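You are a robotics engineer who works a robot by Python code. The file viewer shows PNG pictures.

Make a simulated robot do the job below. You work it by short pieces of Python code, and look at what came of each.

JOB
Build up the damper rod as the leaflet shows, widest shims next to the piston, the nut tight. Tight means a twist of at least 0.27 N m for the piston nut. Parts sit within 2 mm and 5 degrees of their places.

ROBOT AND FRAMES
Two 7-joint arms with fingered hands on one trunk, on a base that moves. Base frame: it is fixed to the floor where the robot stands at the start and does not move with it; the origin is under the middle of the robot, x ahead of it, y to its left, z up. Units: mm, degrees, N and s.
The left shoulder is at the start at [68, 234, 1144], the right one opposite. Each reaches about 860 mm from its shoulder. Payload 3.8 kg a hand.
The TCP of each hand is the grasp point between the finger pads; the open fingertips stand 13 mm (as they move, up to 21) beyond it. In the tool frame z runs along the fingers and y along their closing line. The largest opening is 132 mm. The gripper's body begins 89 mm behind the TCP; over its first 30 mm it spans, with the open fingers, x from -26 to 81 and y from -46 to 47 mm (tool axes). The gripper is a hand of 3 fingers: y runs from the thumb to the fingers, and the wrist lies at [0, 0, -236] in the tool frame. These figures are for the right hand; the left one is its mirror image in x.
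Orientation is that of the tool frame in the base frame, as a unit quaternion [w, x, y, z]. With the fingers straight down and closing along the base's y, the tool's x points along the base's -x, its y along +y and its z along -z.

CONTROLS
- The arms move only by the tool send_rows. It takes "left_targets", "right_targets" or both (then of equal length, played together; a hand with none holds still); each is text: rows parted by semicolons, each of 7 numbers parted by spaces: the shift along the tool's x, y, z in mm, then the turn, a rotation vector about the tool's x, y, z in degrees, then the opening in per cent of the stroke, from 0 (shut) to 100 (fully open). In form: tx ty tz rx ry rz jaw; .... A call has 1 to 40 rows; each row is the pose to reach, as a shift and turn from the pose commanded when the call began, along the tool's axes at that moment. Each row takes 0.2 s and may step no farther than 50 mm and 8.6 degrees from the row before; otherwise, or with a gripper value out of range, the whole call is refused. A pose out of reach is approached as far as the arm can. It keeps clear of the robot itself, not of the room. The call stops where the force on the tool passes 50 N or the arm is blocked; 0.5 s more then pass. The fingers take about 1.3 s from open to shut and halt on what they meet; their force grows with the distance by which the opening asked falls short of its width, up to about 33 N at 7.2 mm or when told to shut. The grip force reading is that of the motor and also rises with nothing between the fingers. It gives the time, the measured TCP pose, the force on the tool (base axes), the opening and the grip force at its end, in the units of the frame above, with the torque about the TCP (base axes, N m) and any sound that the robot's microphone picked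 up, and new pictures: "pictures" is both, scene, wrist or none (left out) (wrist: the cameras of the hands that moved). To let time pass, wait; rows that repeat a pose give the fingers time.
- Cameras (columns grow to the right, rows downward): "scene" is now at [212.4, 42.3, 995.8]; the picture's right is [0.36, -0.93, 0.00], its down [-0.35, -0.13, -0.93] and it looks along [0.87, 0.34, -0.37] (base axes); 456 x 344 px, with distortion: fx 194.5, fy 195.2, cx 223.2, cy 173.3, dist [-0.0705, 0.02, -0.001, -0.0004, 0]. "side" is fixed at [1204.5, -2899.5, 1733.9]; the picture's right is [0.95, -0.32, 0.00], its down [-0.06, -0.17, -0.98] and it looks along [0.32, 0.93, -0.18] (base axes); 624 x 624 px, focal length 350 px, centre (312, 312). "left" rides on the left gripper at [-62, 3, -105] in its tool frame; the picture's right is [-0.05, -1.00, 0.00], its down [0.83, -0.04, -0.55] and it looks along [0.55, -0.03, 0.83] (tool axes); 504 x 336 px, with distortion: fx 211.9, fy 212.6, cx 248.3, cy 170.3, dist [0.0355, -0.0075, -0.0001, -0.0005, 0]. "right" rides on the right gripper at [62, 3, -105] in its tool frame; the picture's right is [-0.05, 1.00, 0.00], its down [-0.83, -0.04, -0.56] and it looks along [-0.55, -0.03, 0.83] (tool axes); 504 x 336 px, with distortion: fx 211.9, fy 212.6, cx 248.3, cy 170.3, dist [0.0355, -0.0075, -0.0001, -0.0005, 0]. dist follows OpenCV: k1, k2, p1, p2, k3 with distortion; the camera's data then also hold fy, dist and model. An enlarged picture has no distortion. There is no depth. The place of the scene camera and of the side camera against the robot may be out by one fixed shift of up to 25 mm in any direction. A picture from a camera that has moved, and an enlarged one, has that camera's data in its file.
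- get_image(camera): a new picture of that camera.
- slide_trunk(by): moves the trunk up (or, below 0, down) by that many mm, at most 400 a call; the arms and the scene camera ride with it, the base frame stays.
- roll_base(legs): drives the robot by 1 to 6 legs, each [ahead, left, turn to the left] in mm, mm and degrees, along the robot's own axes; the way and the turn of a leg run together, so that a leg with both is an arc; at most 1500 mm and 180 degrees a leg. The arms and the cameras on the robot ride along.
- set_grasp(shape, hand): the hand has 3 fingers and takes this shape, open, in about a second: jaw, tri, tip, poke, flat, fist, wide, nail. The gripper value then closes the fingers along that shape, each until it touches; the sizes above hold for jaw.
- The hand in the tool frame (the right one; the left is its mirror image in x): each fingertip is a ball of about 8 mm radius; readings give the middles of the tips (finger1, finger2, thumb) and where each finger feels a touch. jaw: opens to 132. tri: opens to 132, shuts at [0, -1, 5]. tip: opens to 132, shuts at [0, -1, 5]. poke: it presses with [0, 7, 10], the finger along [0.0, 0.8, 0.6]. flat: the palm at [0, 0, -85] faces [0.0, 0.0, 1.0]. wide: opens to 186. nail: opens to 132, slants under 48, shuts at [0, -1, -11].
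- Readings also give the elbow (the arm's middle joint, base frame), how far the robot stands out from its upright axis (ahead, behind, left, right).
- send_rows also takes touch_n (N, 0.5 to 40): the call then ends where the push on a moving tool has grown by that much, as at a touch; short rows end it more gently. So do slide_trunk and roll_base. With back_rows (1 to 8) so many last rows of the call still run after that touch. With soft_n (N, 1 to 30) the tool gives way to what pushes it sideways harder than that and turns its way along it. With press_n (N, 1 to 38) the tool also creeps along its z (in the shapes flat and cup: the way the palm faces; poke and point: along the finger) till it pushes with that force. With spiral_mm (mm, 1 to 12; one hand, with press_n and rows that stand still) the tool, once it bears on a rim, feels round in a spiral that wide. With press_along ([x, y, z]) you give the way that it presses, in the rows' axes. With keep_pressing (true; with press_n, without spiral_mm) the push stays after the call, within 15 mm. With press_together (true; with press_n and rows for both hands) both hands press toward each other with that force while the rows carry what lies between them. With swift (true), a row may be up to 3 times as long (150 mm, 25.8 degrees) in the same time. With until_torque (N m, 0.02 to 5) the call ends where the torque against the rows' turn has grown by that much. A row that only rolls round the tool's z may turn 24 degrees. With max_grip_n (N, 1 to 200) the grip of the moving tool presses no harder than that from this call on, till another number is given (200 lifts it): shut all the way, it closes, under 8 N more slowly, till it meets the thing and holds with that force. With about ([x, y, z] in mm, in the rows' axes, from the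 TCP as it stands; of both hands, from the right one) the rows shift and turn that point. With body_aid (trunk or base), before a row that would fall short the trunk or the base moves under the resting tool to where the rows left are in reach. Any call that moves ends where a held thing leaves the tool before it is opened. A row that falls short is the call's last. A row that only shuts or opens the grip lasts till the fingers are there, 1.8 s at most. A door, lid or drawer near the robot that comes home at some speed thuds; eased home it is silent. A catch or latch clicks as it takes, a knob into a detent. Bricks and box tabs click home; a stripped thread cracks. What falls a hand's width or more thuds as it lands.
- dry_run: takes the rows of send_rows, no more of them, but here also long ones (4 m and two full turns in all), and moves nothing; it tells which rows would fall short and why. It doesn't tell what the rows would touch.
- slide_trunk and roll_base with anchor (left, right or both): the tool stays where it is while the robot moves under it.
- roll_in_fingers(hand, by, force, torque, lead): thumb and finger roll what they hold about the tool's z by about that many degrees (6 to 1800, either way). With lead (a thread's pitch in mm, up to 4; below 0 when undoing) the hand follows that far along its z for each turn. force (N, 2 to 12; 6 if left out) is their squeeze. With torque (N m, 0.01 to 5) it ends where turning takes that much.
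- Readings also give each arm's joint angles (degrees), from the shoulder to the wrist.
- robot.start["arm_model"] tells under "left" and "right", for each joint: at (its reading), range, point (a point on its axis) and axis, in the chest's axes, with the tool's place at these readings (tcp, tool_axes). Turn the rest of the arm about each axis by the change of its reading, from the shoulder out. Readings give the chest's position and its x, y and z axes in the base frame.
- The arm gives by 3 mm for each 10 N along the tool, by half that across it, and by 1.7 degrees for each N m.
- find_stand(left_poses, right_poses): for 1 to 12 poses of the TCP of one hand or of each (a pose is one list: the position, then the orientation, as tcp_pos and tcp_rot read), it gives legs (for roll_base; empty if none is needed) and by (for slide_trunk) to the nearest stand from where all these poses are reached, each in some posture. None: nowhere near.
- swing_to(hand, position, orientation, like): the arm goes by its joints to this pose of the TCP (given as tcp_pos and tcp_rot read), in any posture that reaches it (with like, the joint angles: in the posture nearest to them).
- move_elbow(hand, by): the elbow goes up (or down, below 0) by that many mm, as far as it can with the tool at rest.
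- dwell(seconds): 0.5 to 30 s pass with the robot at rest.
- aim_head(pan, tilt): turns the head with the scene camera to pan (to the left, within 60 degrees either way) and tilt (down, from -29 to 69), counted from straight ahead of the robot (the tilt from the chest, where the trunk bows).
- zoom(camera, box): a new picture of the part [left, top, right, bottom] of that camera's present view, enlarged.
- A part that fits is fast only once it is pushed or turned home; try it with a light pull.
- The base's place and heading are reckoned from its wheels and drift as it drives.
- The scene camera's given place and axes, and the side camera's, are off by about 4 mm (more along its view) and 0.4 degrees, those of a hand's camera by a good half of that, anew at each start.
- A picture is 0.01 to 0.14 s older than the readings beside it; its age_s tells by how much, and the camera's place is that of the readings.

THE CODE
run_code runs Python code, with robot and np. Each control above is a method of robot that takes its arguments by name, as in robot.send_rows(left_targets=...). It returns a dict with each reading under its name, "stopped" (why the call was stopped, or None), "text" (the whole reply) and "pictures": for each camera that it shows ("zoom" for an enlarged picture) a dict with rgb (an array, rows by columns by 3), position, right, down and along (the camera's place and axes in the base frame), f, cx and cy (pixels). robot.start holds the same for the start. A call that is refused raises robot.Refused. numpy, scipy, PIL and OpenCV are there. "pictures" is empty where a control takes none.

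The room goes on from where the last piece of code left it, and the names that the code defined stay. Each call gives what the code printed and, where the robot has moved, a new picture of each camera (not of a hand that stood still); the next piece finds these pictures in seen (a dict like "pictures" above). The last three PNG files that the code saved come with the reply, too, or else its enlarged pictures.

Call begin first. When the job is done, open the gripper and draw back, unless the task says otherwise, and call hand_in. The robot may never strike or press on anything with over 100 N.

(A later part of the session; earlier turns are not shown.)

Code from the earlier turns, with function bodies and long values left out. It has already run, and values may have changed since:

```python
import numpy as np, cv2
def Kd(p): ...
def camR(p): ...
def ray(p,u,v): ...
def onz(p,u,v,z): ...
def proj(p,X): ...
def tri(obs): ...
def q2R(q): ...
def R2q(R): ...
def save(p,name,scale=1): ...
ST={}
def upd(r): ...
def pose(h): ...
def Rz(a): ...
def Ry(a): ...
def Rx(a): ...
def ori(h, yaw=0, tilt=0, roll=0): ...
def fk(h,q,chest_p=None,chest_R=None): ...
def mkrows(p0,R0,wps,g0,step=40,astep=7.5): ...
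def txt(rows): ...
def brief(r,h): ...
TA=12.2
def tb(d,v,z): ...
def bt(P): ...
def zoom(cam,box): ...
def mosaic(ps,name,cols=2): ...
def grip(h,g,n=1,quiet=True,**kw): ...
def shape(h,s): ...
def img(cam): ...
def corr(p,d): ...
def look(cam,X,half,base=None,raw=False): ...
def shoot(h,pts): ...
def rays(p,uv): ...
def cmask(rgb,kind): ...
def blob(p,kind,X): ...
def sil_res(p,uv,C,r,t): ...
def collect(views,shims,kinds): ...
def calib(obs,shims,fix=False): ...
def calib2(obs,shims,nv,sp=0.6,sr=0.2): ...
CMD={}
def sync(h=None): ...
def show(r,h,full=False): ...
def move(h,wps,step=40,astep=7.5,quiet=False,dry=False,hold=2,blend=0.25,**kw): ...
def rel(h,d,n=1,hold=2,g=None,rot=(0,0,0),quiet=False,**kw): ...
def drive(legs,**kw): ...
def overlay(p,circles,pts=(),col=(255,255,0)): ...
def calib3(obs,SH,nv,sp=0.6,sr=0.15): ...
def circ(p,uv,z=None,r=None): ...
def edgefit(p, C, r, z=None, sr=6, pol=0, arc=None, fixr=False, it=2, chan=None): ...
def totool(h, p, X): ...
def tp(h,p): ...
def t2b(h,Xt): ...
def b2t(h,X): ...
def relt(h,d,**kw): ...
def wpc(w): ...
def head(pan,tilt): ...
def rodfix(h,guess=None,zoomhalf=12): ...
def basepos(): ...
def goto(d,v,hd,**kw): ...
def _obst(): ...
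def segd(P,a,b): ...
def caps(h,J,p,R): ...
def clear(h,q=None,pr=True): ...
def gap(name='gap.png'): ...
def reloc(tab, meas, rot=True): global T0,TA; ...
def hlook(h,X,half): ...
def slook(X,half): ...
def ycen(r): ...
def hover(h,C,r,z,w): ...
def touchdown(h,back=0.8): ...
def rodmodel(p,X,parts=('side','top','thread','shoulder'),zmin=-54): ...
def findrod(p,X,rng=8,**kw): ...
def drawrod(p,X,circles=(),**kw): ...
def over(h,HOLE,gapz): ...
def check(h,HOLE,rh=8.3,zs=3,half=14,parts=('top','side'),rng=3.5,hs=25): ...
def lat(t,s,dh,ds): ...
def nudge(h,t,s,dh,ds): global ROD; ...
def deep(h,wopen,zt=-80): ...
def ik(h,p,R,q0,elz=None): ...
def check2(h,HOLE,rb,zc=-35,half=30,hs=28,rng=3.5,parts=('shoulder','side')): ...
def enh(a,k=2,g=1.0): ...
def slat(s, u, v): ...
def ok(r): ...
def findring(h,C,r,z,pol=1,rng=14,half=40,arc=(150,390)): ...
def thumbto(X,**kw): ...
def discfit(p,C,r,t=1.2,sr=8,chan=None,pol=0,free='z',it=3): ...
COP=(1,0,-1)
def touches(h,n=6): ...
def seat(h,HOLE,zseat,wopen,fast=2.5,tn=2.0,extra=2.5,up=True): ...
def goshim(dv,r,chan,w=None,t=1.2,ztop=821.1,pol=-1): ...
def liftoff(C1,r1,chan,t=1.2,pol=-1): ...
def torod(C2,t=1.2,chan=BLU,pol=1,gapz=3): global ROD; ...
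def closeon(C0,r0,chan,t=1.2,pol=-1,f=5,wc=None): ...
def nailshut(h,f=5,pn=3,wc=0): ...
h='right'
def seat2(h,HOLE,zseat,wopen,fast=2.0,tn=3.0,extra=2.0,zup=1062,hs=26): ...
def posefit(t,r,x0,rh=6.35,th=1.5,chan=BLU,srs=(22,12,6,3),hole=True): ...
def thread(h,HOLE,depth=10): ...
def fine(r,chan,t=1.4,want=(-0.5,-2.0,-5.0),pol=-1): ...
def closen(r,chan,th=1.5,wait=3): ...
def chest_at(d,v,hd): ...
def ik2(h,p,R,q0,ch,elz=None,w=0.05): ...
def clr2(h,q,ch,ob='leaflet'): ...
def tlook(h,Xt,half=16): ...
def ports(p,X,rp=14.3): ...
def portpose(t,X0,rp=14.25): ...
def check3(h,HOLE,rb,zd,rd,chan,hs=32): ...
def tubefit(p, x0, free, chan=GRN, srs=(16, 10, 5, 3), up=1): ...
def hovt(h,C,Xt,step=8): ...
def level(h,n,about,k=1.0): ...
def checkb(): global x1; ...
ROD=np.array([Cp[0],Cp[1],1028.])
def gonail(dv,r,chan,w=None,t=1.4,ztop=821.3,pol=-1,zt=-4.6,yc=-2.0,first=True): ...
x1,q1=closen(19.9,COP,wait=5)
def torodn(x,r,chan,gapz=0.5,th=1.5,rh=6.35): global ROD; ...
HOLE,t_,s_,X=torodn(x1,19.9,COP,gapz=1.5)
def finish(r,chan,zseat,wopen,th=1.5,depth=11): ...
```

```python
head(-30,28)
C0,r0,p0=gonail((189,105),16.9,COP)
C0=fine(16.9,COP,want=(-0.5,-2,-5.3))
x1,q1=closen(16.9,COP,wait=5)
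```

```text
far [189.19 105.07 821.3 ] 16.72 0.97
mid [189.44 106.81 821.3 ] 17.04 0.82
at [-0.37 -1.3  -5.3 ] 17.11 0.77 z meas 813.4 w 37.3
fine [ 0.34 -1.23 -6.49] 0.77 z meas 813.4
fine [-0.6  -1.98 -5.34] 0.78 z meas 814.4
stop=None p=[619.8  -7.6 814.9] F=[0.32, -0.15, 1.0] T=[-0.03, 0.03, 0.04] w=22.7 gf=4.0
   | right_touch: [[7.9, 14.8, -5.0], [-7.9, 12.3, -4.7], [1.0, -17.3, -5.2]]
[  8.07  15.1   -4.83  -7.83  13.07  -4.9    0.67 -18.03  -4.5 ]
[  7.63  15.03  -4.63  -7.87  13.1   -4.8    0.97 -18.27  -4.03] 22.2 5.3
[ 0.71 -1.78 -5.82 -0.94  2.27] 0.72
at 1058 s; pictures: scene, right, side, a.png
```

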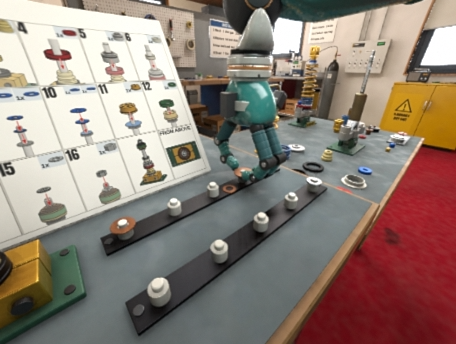

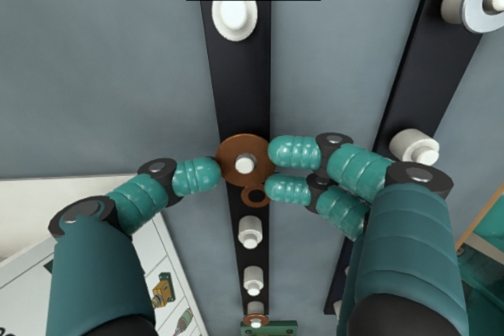

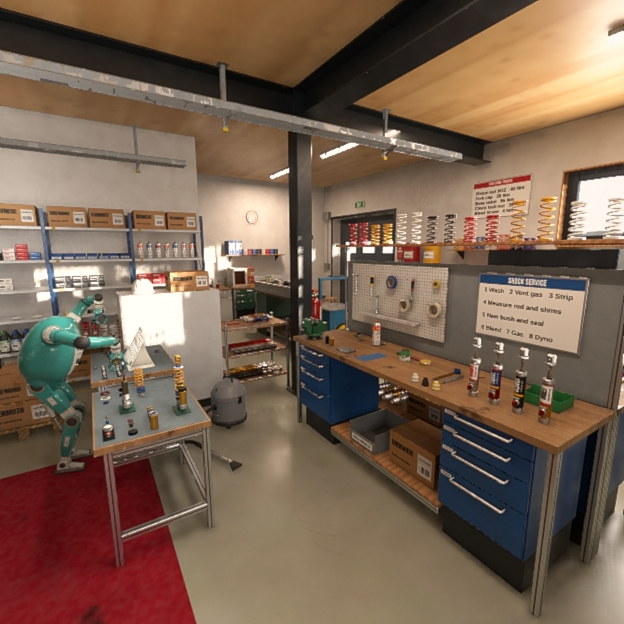

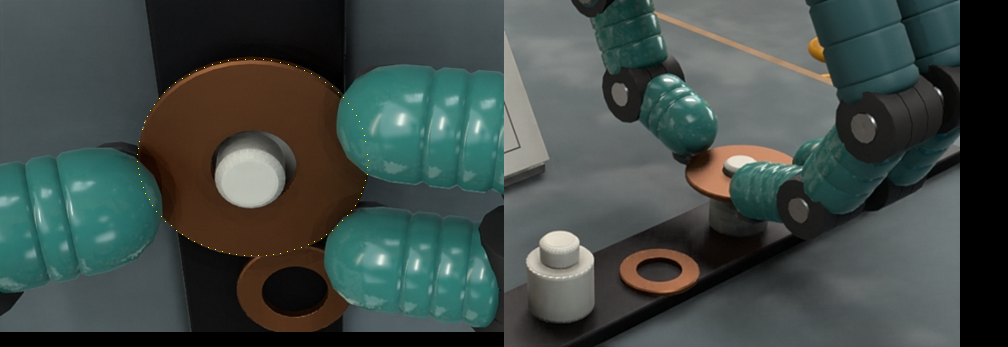

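```python
HOLE,t_,s_,X=torodn(x1,16.9,COP,gapz=1.0)
```

```text
rod [ 174.22  417.11 1028.  ] 0.82
part [ 0.66 -1.8  -5.66 -0.84  1.7 ] 0.84
rod-hole (tool) [ 0.54 -0.84  1.  ] 0.64
at 1069 s; pictures: scene, right, side, a.png
```

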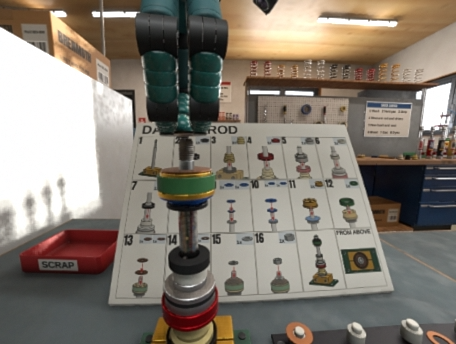

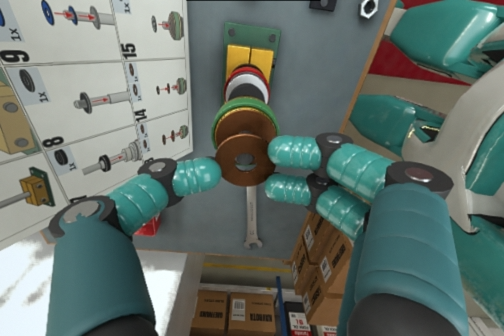

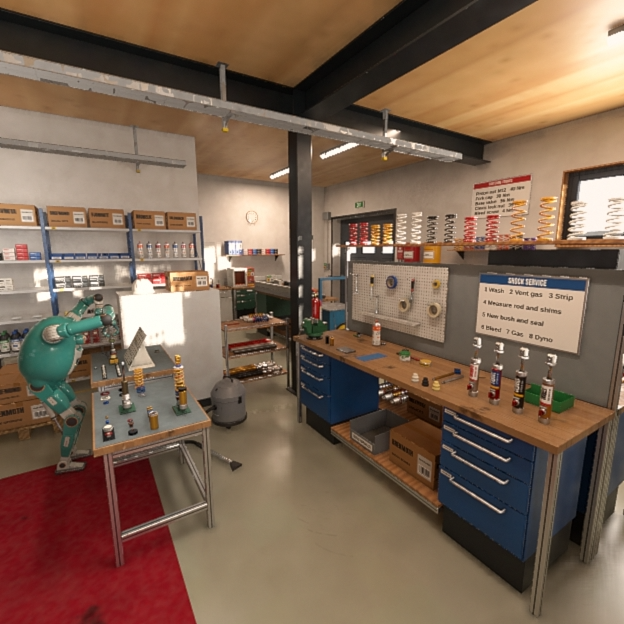

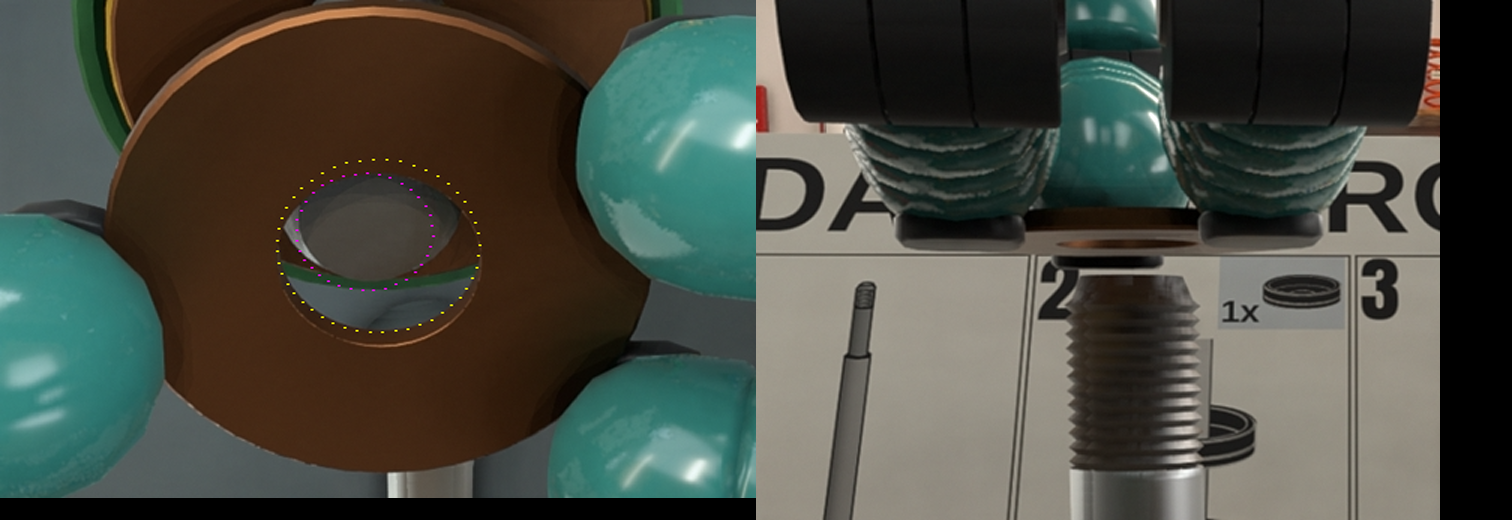

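```python
nudge(h,t_,s_,-0.5,0.45)
finish(16.9,COP,1002,36)
```

```text
stop at 1024.8 [-0.66 -0.45  0.55]
[ 0.22 -1.26 -5.29 -0.67  1.83] 0.68
stop at 1009.3 [-0.2   0.03 -0.03]
stop=Y:stopped in row 6 (right hand): the force on the tool changed by as much as was asked; the commanded pose now l p=[534.1 291.4 999.1] F=[0.1, 0.2, 0.9] T=[0.01, 0.0, 0.0] w=22.1 gf=4.4
   | right_touch: [[8.4, 15.4, -4.8], [-8.0, 13.2, -4.3], [1.1, -16.6, -4.1]]
bottom at 1003.2632128453421
stop=None p=[534.8 291.6 999.7] F=[-0.3, 0.15, 0.19] T=[0.02, 0.03, 0.04] w=36.7 gf=0.1
True
at 1085 s; pictures: scene, right, side, b.png, a.png
```

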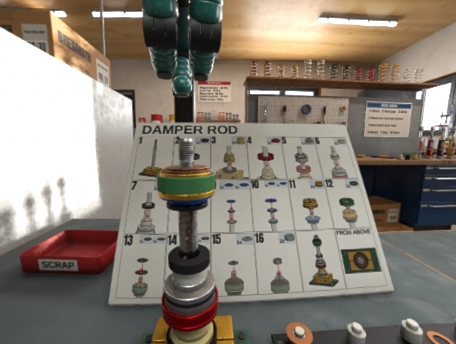

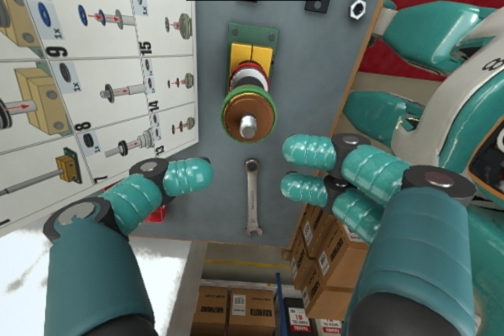

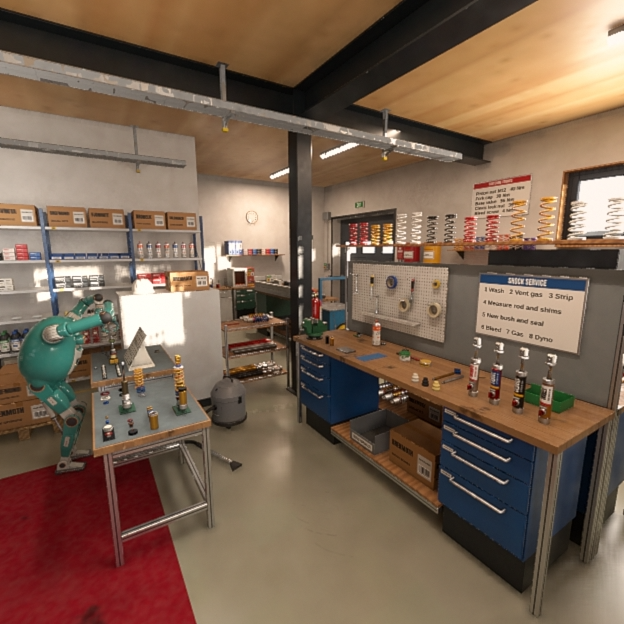

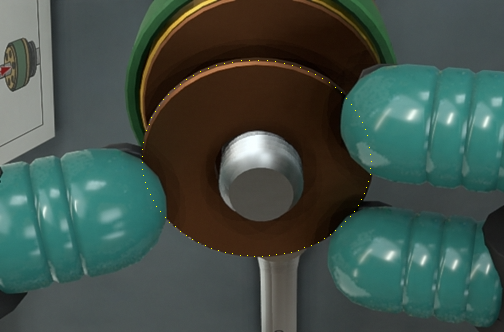

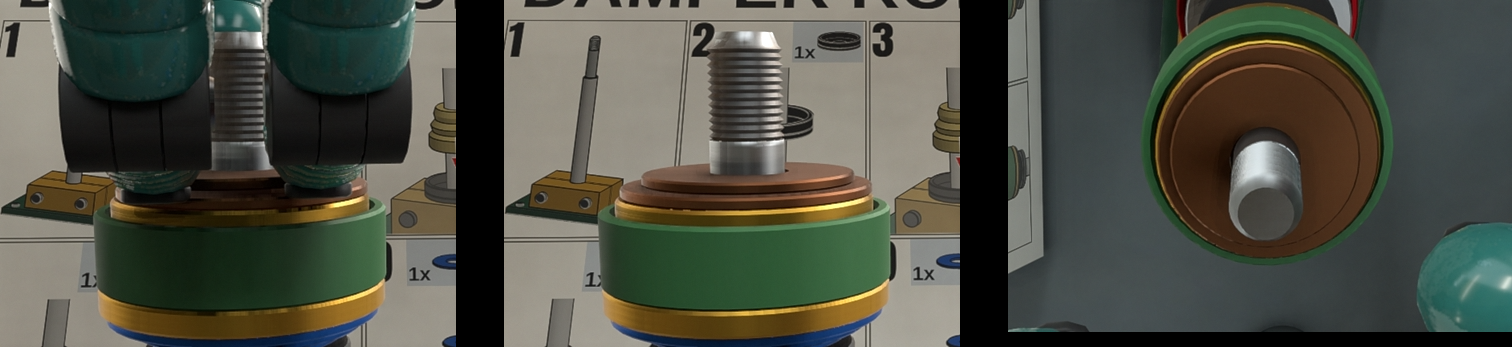

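```python
head(-5,35)
C0,r0,p0=gonail((189,303),13.9,COP); clear(h)
C0=fine(13.9,COP,want=(-0.5,-2,-5.3))
x1,q1=closen(13.9,COP,wait=5)
```

```text
far [190.45 303.65 821.3 ] 13.89 0.92
mid [190.21 304.22 821.3 ] 13.78 0.76
at [ 0.84 -1.87 -5.3 ] 13.72 0.82 z meas 816.1 w 32.9
clear {'leaflet': (76, 'palm'), 'rod': (74, 'wrist'), 'spring': (196, 'elbow')}
fine [ 0.01 -1.95 -3.97] 0.78 z meas 816.2
fine [-0.23 -1.03 -5.3 ] 0.82 z meas 814.9
stop=None p=[573.4 184.5 815.4] F=[-0.15, -0.09, 0.97] T=[-0.03, 0.0, -0.04] w=16.2 gf=4.1
   | right_touch: [[8.2, 11.4, -5.2], [-7.9, 10.4, -4.9], [1.4, -13.6, -5.8]]
[  8.    12.2   -4.9   -8.17  10.2   -5.     0.83 -13.97  -5.17]
[  7.8   10.7   -4.9   -7.73  10.1   -5.     1.13 -14.    -4.03] 16.1 4.9
[ 0.52 -1.27 -5.95 -1.14  1.8 ] 0.74
at 1106 s; pictures: scene, right, side, a.png
```

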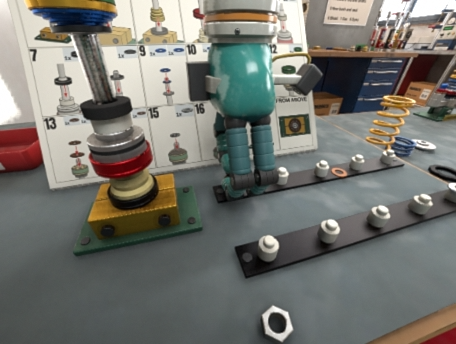

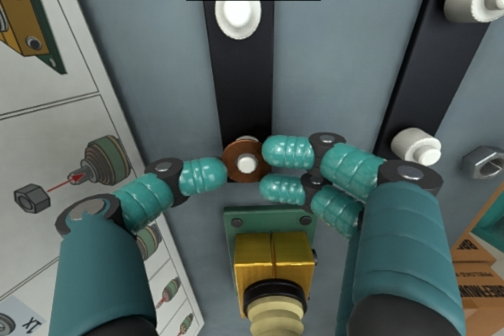

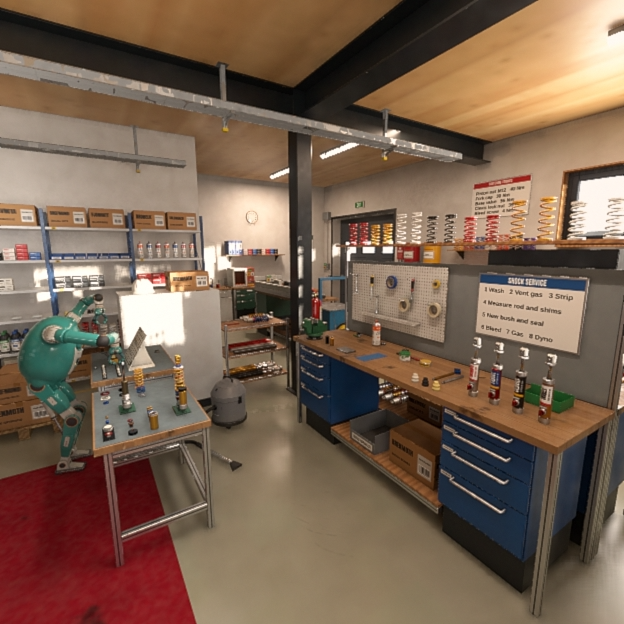

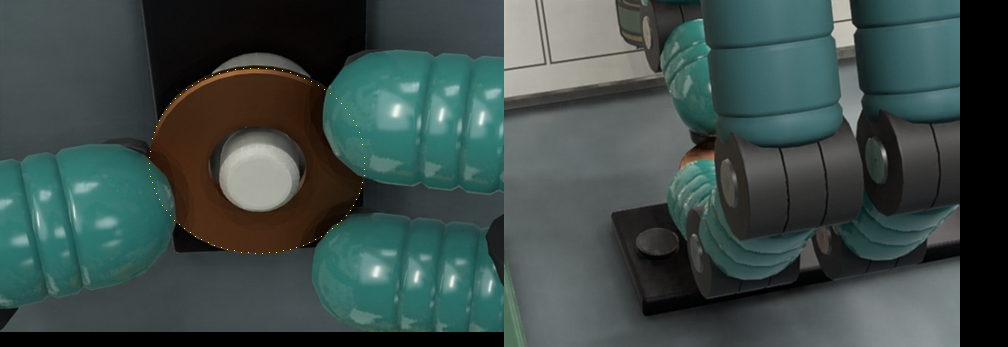

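```python
HOLE,t_,s_,X=torodn(x1,13.9,COP,gapz=1.0)
```

```text
rod [ 174.06  416.65 1028.  ] 0.86
part [ 0.6  -1.39 -5.78 -0.48  0.64] 0.83
rod-hole (tool) [0.56 0.6  1.  ] 0.64
at 1116 s; pictures: scene, right, side, a.png
```

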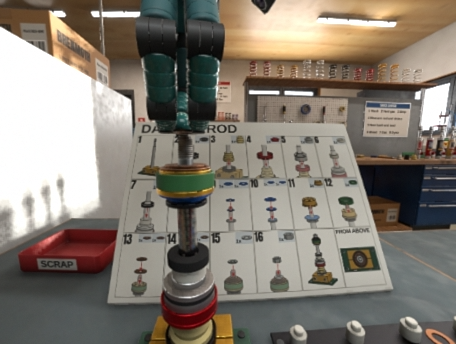

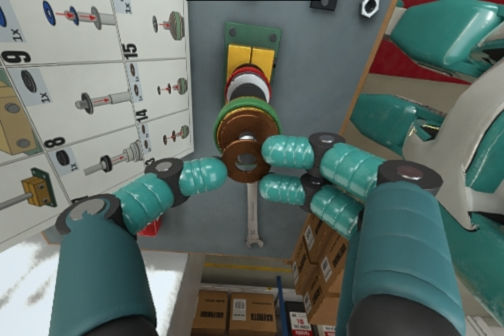

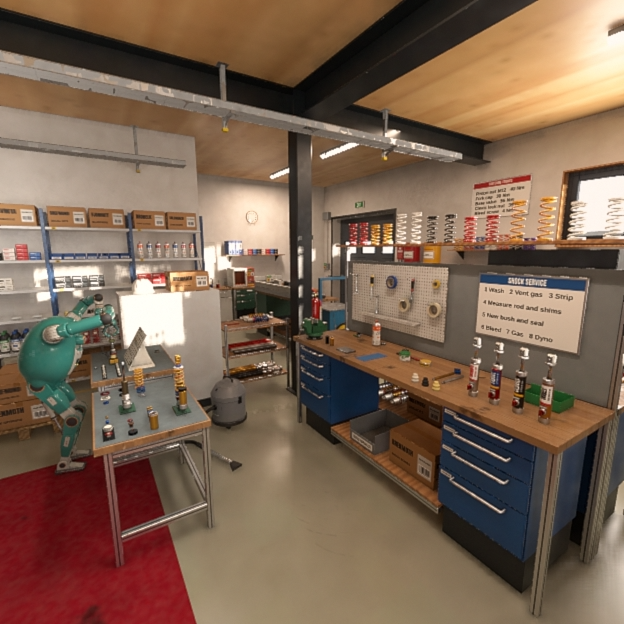

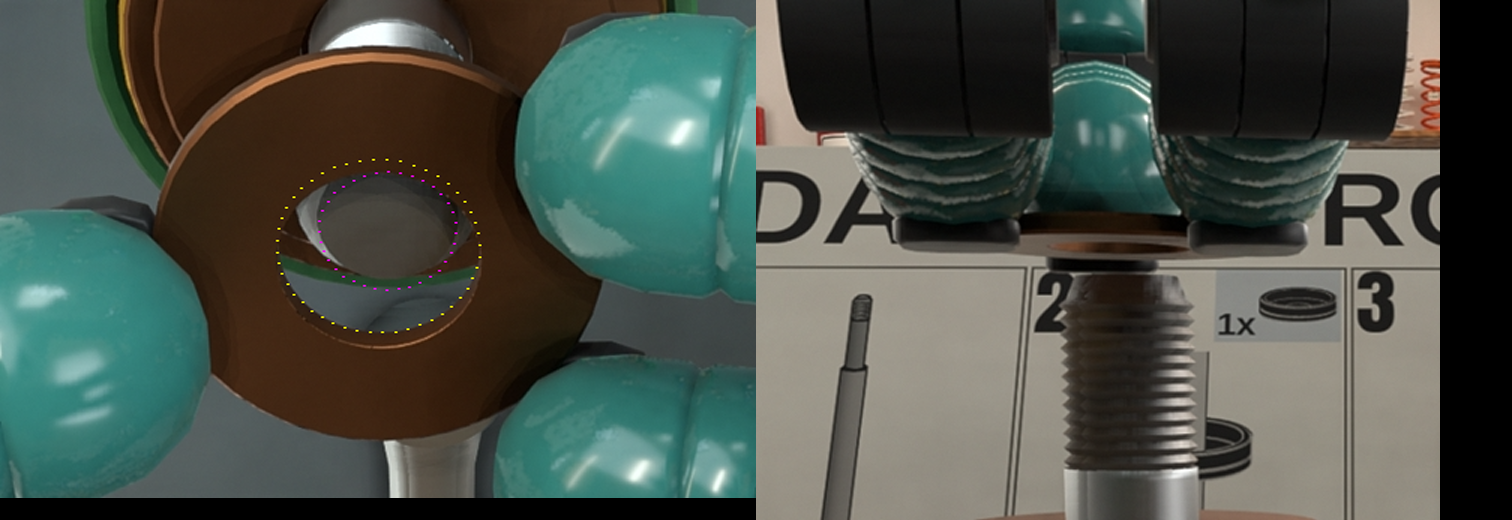

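```python
nudge(h,t_,s_,0.45,0.7)
finish(13.9,COP,1003.5,30)
```

```text
[ 0.13 -1.5  -5.29 -1.45  1.1 ] 0.64
stop=Y:stopped in row 8 (right hand): the force on the tool changed by as much as was asked; the commanded pose now l p=[ 533.3  292.  1001.2] F=[0.2, -0.5, 0.0] T=[-0.01, -0.01, -0.04] w=16.2 gf=5.2
   | right_touch: [[8.1, 10.9, -5.2], [-7.5, 9.8, -5.0], [0.8, -14.4, -3.7]]
bottom at 1005.4773806930416
stop=None p=[ 533.4  292.  1001. ] F=[-0.02, -0.29, 0.32] T=[0.02, 0.0, -0.02] w=29.6 gf=0.0
True
at 1128 s; pictures: scene, right, side, b.png, a.png
```

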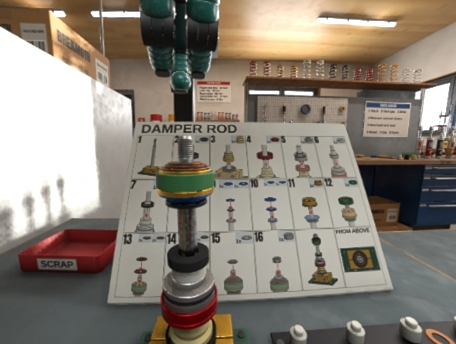

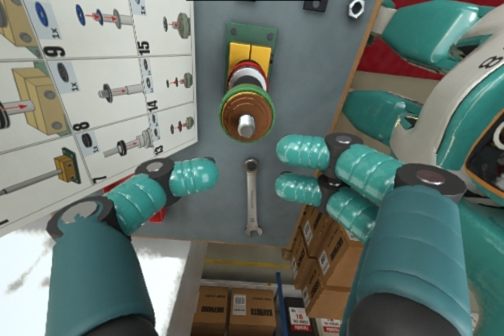

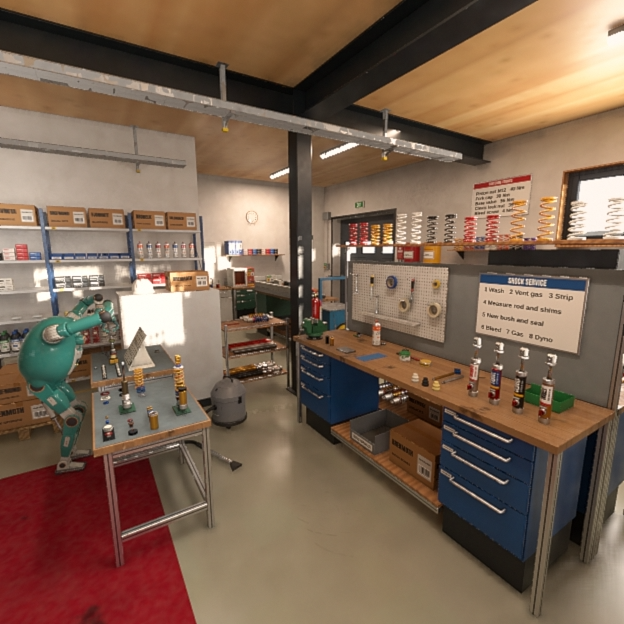

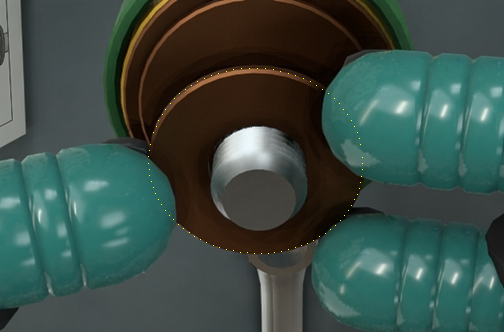

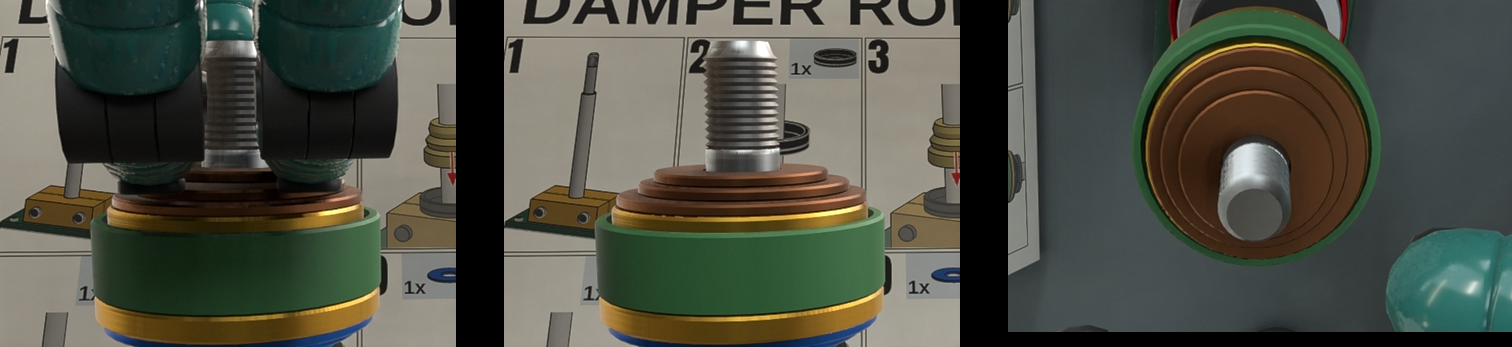

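```python
RM=ori('right',TA-90); head(-28,30)
ok(move(h,[(tb(160,330,1070),None,None),(tb(175,200,1020),ori('right',TA+10),wpc(26))],step=30,quiet=True,hold=0))
W=[(tb(175,150,1000),RM,None),(tb(180,140,900),None,None),(tb(182,140,845),None,None)]
move(h,W,step=25,dry=True); ok(move(h,W,step=25)); clear(h)
C=tb(183,140,805.5); p=hlook(h,C,24); C,r1,q=discfit(p,C,10.9,1.4,sr=30,chan=COP,pol=-1,free='r',it=6); print(bt(C),r1,q)
C2,r2,q=discfit(p,C,10.9,1.4,sr=6,chan=COP,pol=-1,free='z',it=3); print(bt(C2),q)
s=slook(C,45); mosaic([overlay(p,[(C,r1)]),s],'a.png')
```

```text
every row is in reach
stop=None p=[605.5  21.  843.7] F=[-0.16, -0.06, -0.34] T=[0.02, 0.0, -0.01] w=25.8 gf=0.0 q=[101.4, 72.2, -90.7, 120.1, 88.6, -71.0, 59.4] el=[  17.3   -91.96 1178.  ]
clear {'leaflet': (95, 'palm'), 'rod': (176, 'cam'), 'spring': (195, 'palm')}
[181.72 141.28 805.5 ] 10.996705765367782 0.88
[181.75 141.83 806.8 ] 0.86
at 1138 s; pictures: scene, right, side, a.png
```

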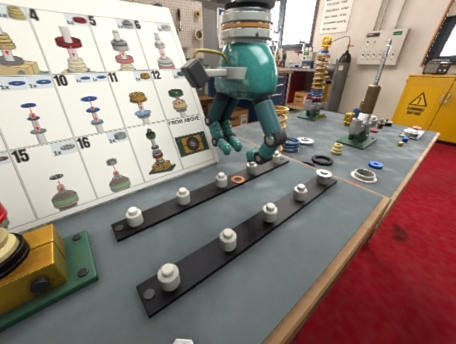

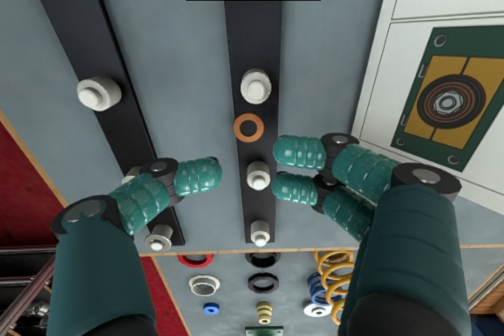

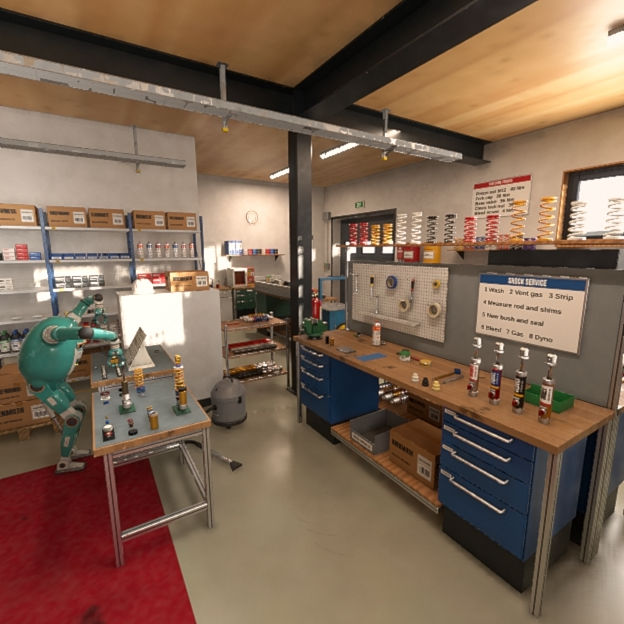

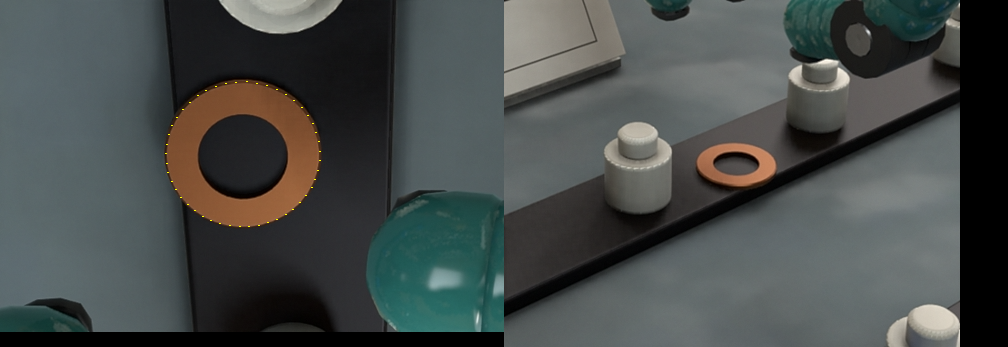

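```python
RM=ori('right',TA-100)
ok(move(h,[(None,RM,wpc(21))],quiet=True))
hovt(h,C,[-0.2,-1.3,22])
p=hlook(h,C,22); C,r1,q=discfit(p,C,10.9,1.4,sr=16,chan=COP,pol=-1,free='r',it=5); print(bt(C),r1,q)
hovt(h,C,[-0.2,-1.3,12],step=4); hovt(h,C,[-0.2,-1.3,3],step=3)
t0=tlook(h,[0,-1,3],30); Ct,r1,q=discfit(t0,[0,-1.3,3],10.9,1.4,sr=16,chan=COP,pol=-1,free='z',it=5); print(Ct,q,pose(h)[0][2],ST['right_grip_width'],ST['right_fingertips'])
s=slook(C,45); mosaic([t0,s],'a.png')
```

```text
[180.71 139.15 805.5 ] 10.914476783552377 0.9
[ 0.39 -1.15  3.2 ] 0.93 808.9 20.4 [[11.4, 19.5, -9.2], [-11.7, 18.5, -10.1], [0.6, -18.8, -11.6]]
at 1142 s; pictures: scene, right, side, a.png
```

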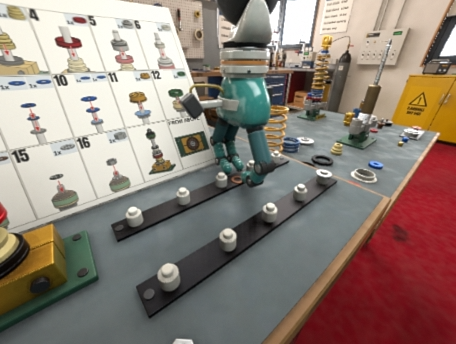

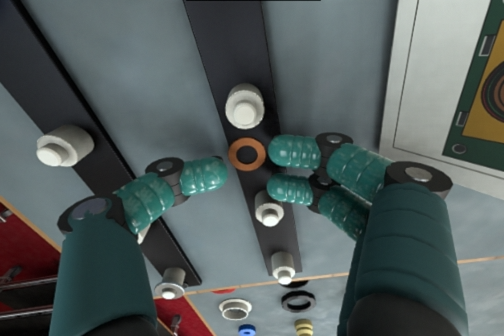

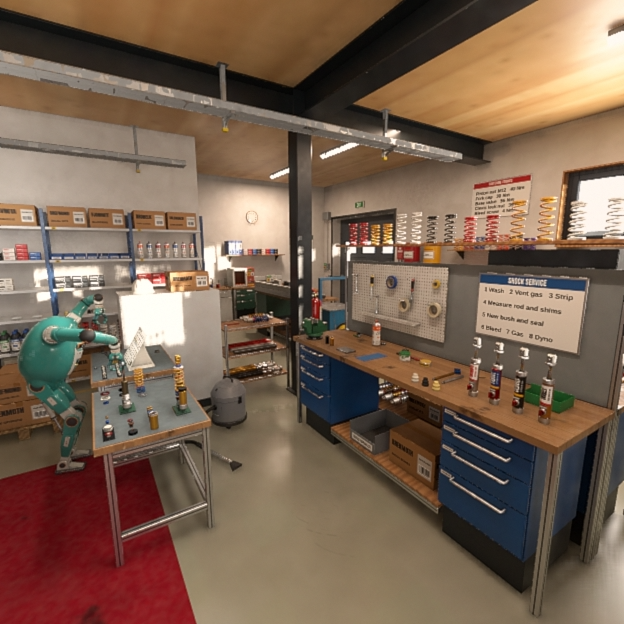

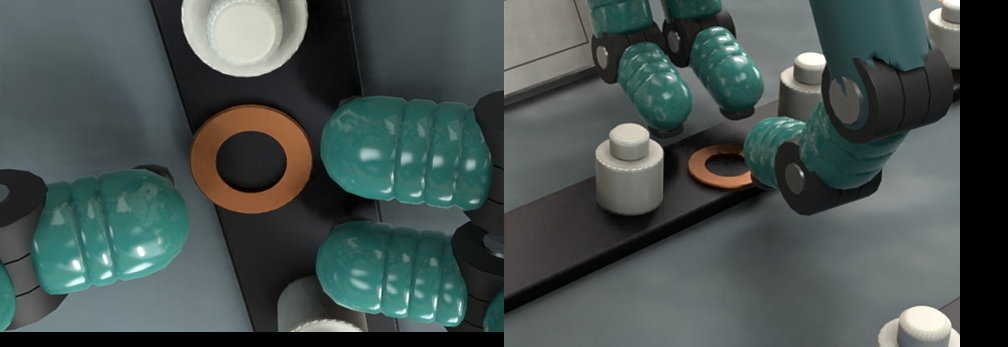

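```python
r=rel(h,[0,0,-9],n=12,hold=0,touch_n=2.0)
t0=tlook(h,[0,-1,-3],24); Ct,r1,q=discfit(t0,[0,-1.3,-3.5],10.9,1.4,sr=16,chan=COP,pol=-1,free='z',it=5); print(Ct,q)
assert r['stopped'] and abs(Ct[0])<1.6 and abs(Ct[2]+3.5)<1.6
nailshut(h,5,2.5); print(touches(h,3))
t1=tlook(h,[0,-1,-3],22); x1,q1,im1=posefit(t1,10.9,[0,-1.5,-3.8,0,0],chan=COP); print(x1,q1)
s=slook(C,35); mosaic([t0,im1,s],'a.png',3)
```

```text
stop=Y:stopped in row 12 (right hand): the force on the tool changed by as much as was asked; the commanded pose now  p=[606.2  23.1 802.1] F=[0.7, 0.3, 0.1] T=[-0.03, -0.04, 0.0] w=21.0 gf=0.1
[ 0.08 -1.02 -3.18] 0.8
stop=None p=[606.7  23.1 802.7] F=[0.55, -0.26, 2.24] T=[-0.02, -0.09, -0.03] w=21.1 gf=0.2
   | right_touch: [[10.5, 16.7, -3.4], [-12.2, 17.1, -2.4], -]
stop=None p=[606.4  22.7 803. ] F=[-0.14, -0.05, 3.0] T=[0.01, -0.03, 0.0] w=12.2 gf=5.7
   | right_touch: [[9.3, 11.0, -2.8], [-6.4, 5.0, -4.3], [1.6, -11.2, -4.7]]
[[12.2, 14.5, -11.3], [-12.1, 11.1, -10.2], [0.2, -17.0, -11.8]]
[[  8.67  10.77  -2.77]
 [ -7.03   5.23  -4.17]
 [  1.3  -11.07  -5.13]]
[-1.68 -1.5  -0.87  3.69 -8.63] 0.49
at 1149 s; pictures: scene, right, side, a.png
```

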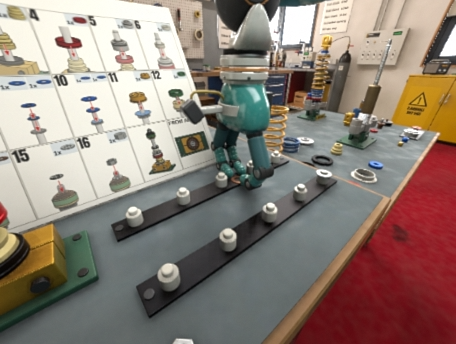

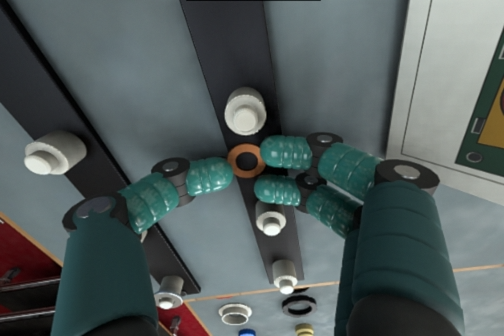

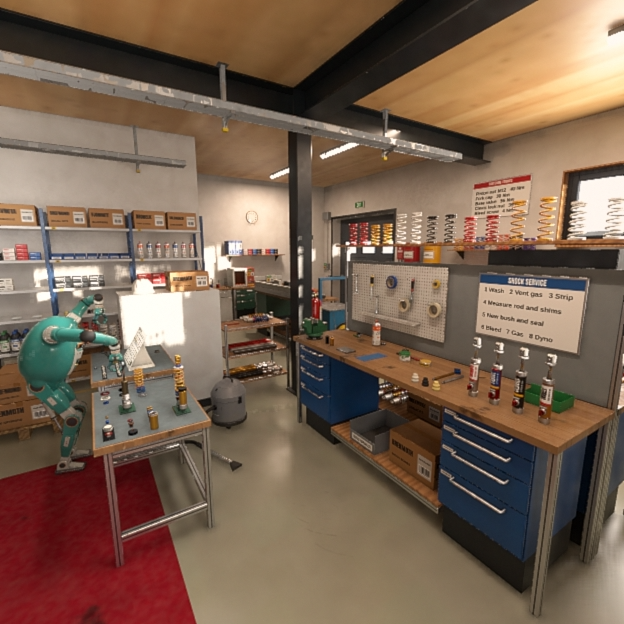

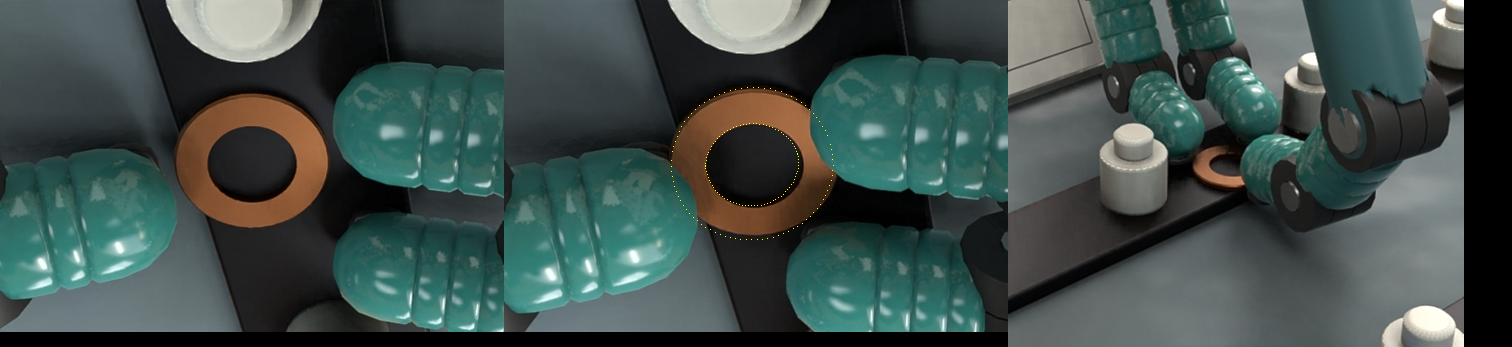

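```python
r=rel(h,[0,0,1.0],n=2,hold=4); print(ST['right_fingertips']); print(touches(h,3))
t1=tlook(h,[0,-1,-3],22); x1,q1,im1=posefit(t1,10.9,[0.3,-1.5,-3.8,0,0],chan=COP,srs=(8,5,3)); print(x1,q1)
s=slook(C,30); mosaic([im1,s],'a.png',2)
```

```text
stop=None p=[607.6  22.5 803.5] F=[-0.04, -0.1, -0.22] T=[0.01, -0.01, 0.01] w=11.7 gf=5.3
   | right_touch: [[7.7, 9.5, -2.8], [-6.3, 6.4, -3.3], [1.8, -10.4, -5.4]]
[[12.0, 14.6, -9.7], [-12.1, 11.1, -10.2], [0.5, -15.6, -12.9]]
[[  7.1    9.63  -2.87]
 [ -6.97   4.6   -3.5 ]
 [  1.1  -11.07  -3.7 ]]
[ 0.45 -1.07 -3.54  2.46 -0.73] 0.49
at 1152 s; pictures: scene, side, a.png
```

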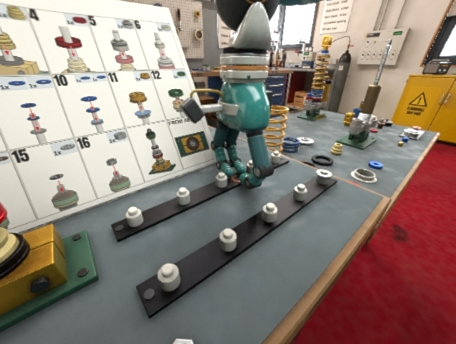

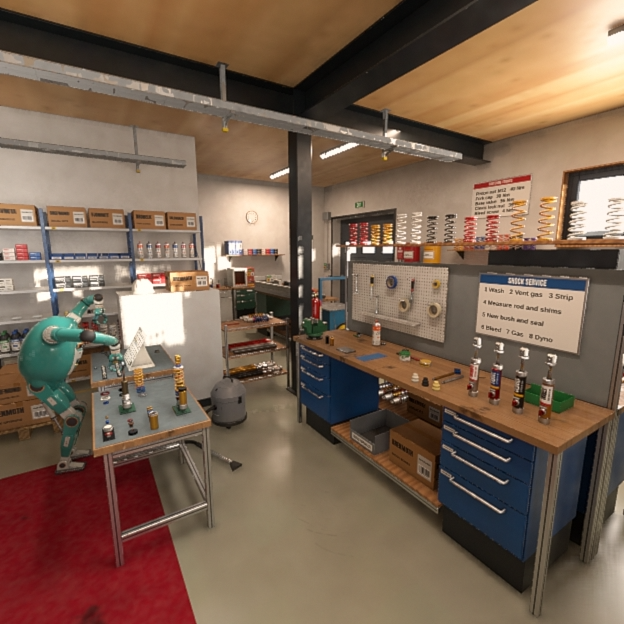

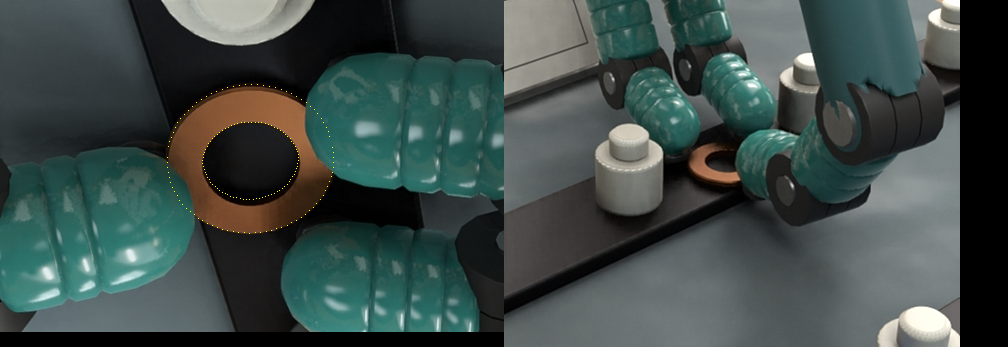

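```python
r=ok(rel(h,[0,0,4],n=4,hold=1)); print(touches(h,4).ravel())
def cfit():
    t1=tlook(h,[0,-1,-3],20); Ct,r1,q=discfit(t1,[0.5,-1.2,-4],10.9,1.4,sr=12,chan=COP,pol=-1,free='z',it=4)
    x1,q1,im1=posefit(t1,10.9,[*Ct,0,0],chan=COP,srs=(5,3,2)); print(Ct,q,x1,q1); return x1,im1
x1,im0=cfit(); robot.dwell(seconds=8); print(touches(h,4).ravel(),ST['right_grip_width']); x1,im1=cfit()
s=slook(t2b(h,[0,0,-3]),30); mosaic([im0,im1,s],'a.png',3)
```

```text
stop=None p=[605.9  23.2 805.6] F=[0.6, 0.5, 0.1] T=[-0.01, 0.02, 0.01] w=11.3 gf=5.0
   | right_touch: [[7.0, 10.1, -2.8], [-6.9, 5.0, -4.2], [0.8, -10.7, -3.5]]
[  6.57   9.57  -2.88  -7.1    5.05  -4.25   0.97 -10.88  -4.4 ]
[-2.05 -1.42 -0.04] 0.55 [ 0.8  -1.15 -4.04  1.85  1.21] 0.66
[  7.17   9.12  -3.1   -6.9    5.25  -3.88   1.2  -10.95  -4.12] 11.0
[-2.   -1.47 -0.06] 0.47 [ 0.79 -1.2  -4.04  1.71  1.29] 0.64
at 1165 s; pictures: scene, right, side, a.png
```

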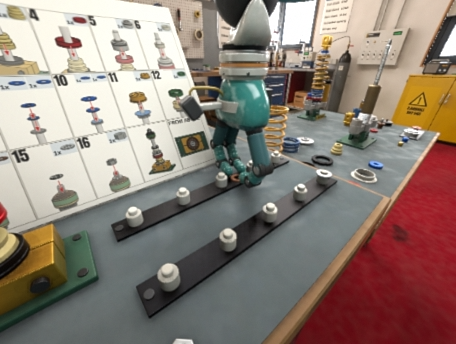

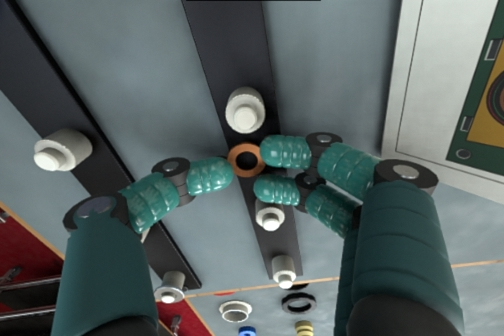

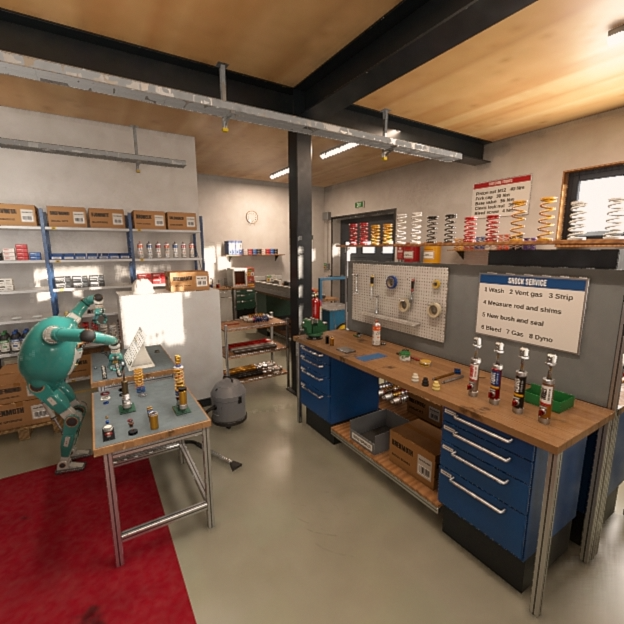

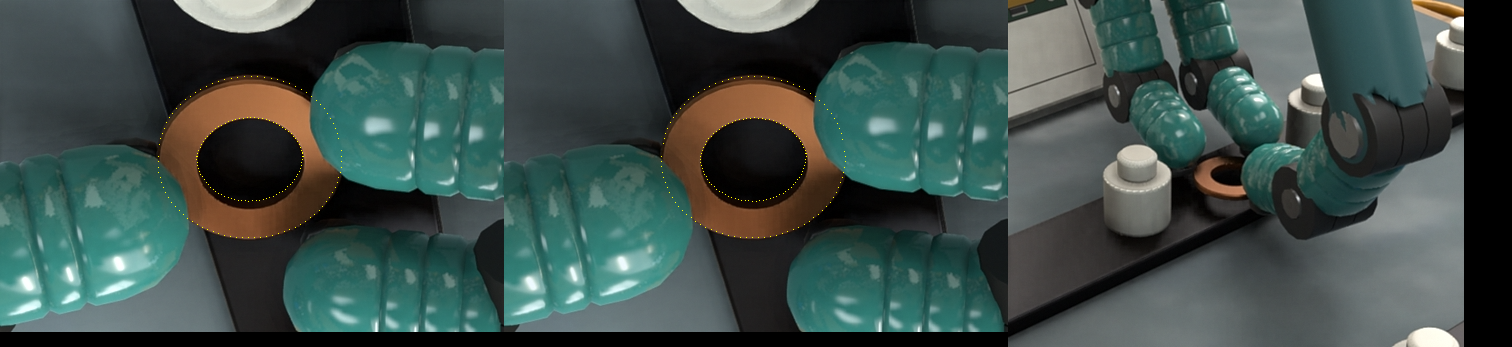

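```python
ok(rel(h,[0,0,30],n=8,quiet=True,hold=0))
Rg=ori('right',TA+100); head(8,8)
ok(move(h,[(tb(175,150,890),None,None),(tb(170,220,980),ori('right',TA+0),None),(tb(160,300,1055),Rg,None)],step=20,quiet=True,hold=0))
ok(move(h,[(ROD-Rg@np.array([34,-1,20.]),None,None)],step=20))
t1=hlook(h,ROD-[0,0,10],18); X,sc=findrod(t1,ROD,rng=5,parts=('top','side','thread'),zmin=-18); print('rod',bt(X),sc); assert sc>0.5; ROD=X.copy()
t2=tlook(h,[0,-1,-4],19); x3,q3,im3=posefit(t2,10.9,x1,chan=COP,srs=(10,6,3)); print('part',x3,q3); mosaic([drawrod(t1,X,parts=('top','side','thread'),zmin=-18),im3],'a.png')
```

```text
stop=None p=[ 520.1  323.5 1045.9] F=[0.06, -0.04, -0.04] T=[-0.02, -0.01, 0.03] w=10.9 gf=4.9 q=[125.8, 25.7, -67.3, 96.3, 107.7, -96.4, -100.3] el=[ 136.32  157.53 1242.5 ]
   | right_touch: [[7.4, 9.2, -3.1], [-7.2, 5.1, -3.9], [1.1, -10.1, -3.3]]
rod [ 174.25  416.01 1028.  ] 0.79
part [ 1.43 -1.3  -5.08  1.55  1.94] 0.78
at 1177 s; pictures: scene, right, side, a.png
```

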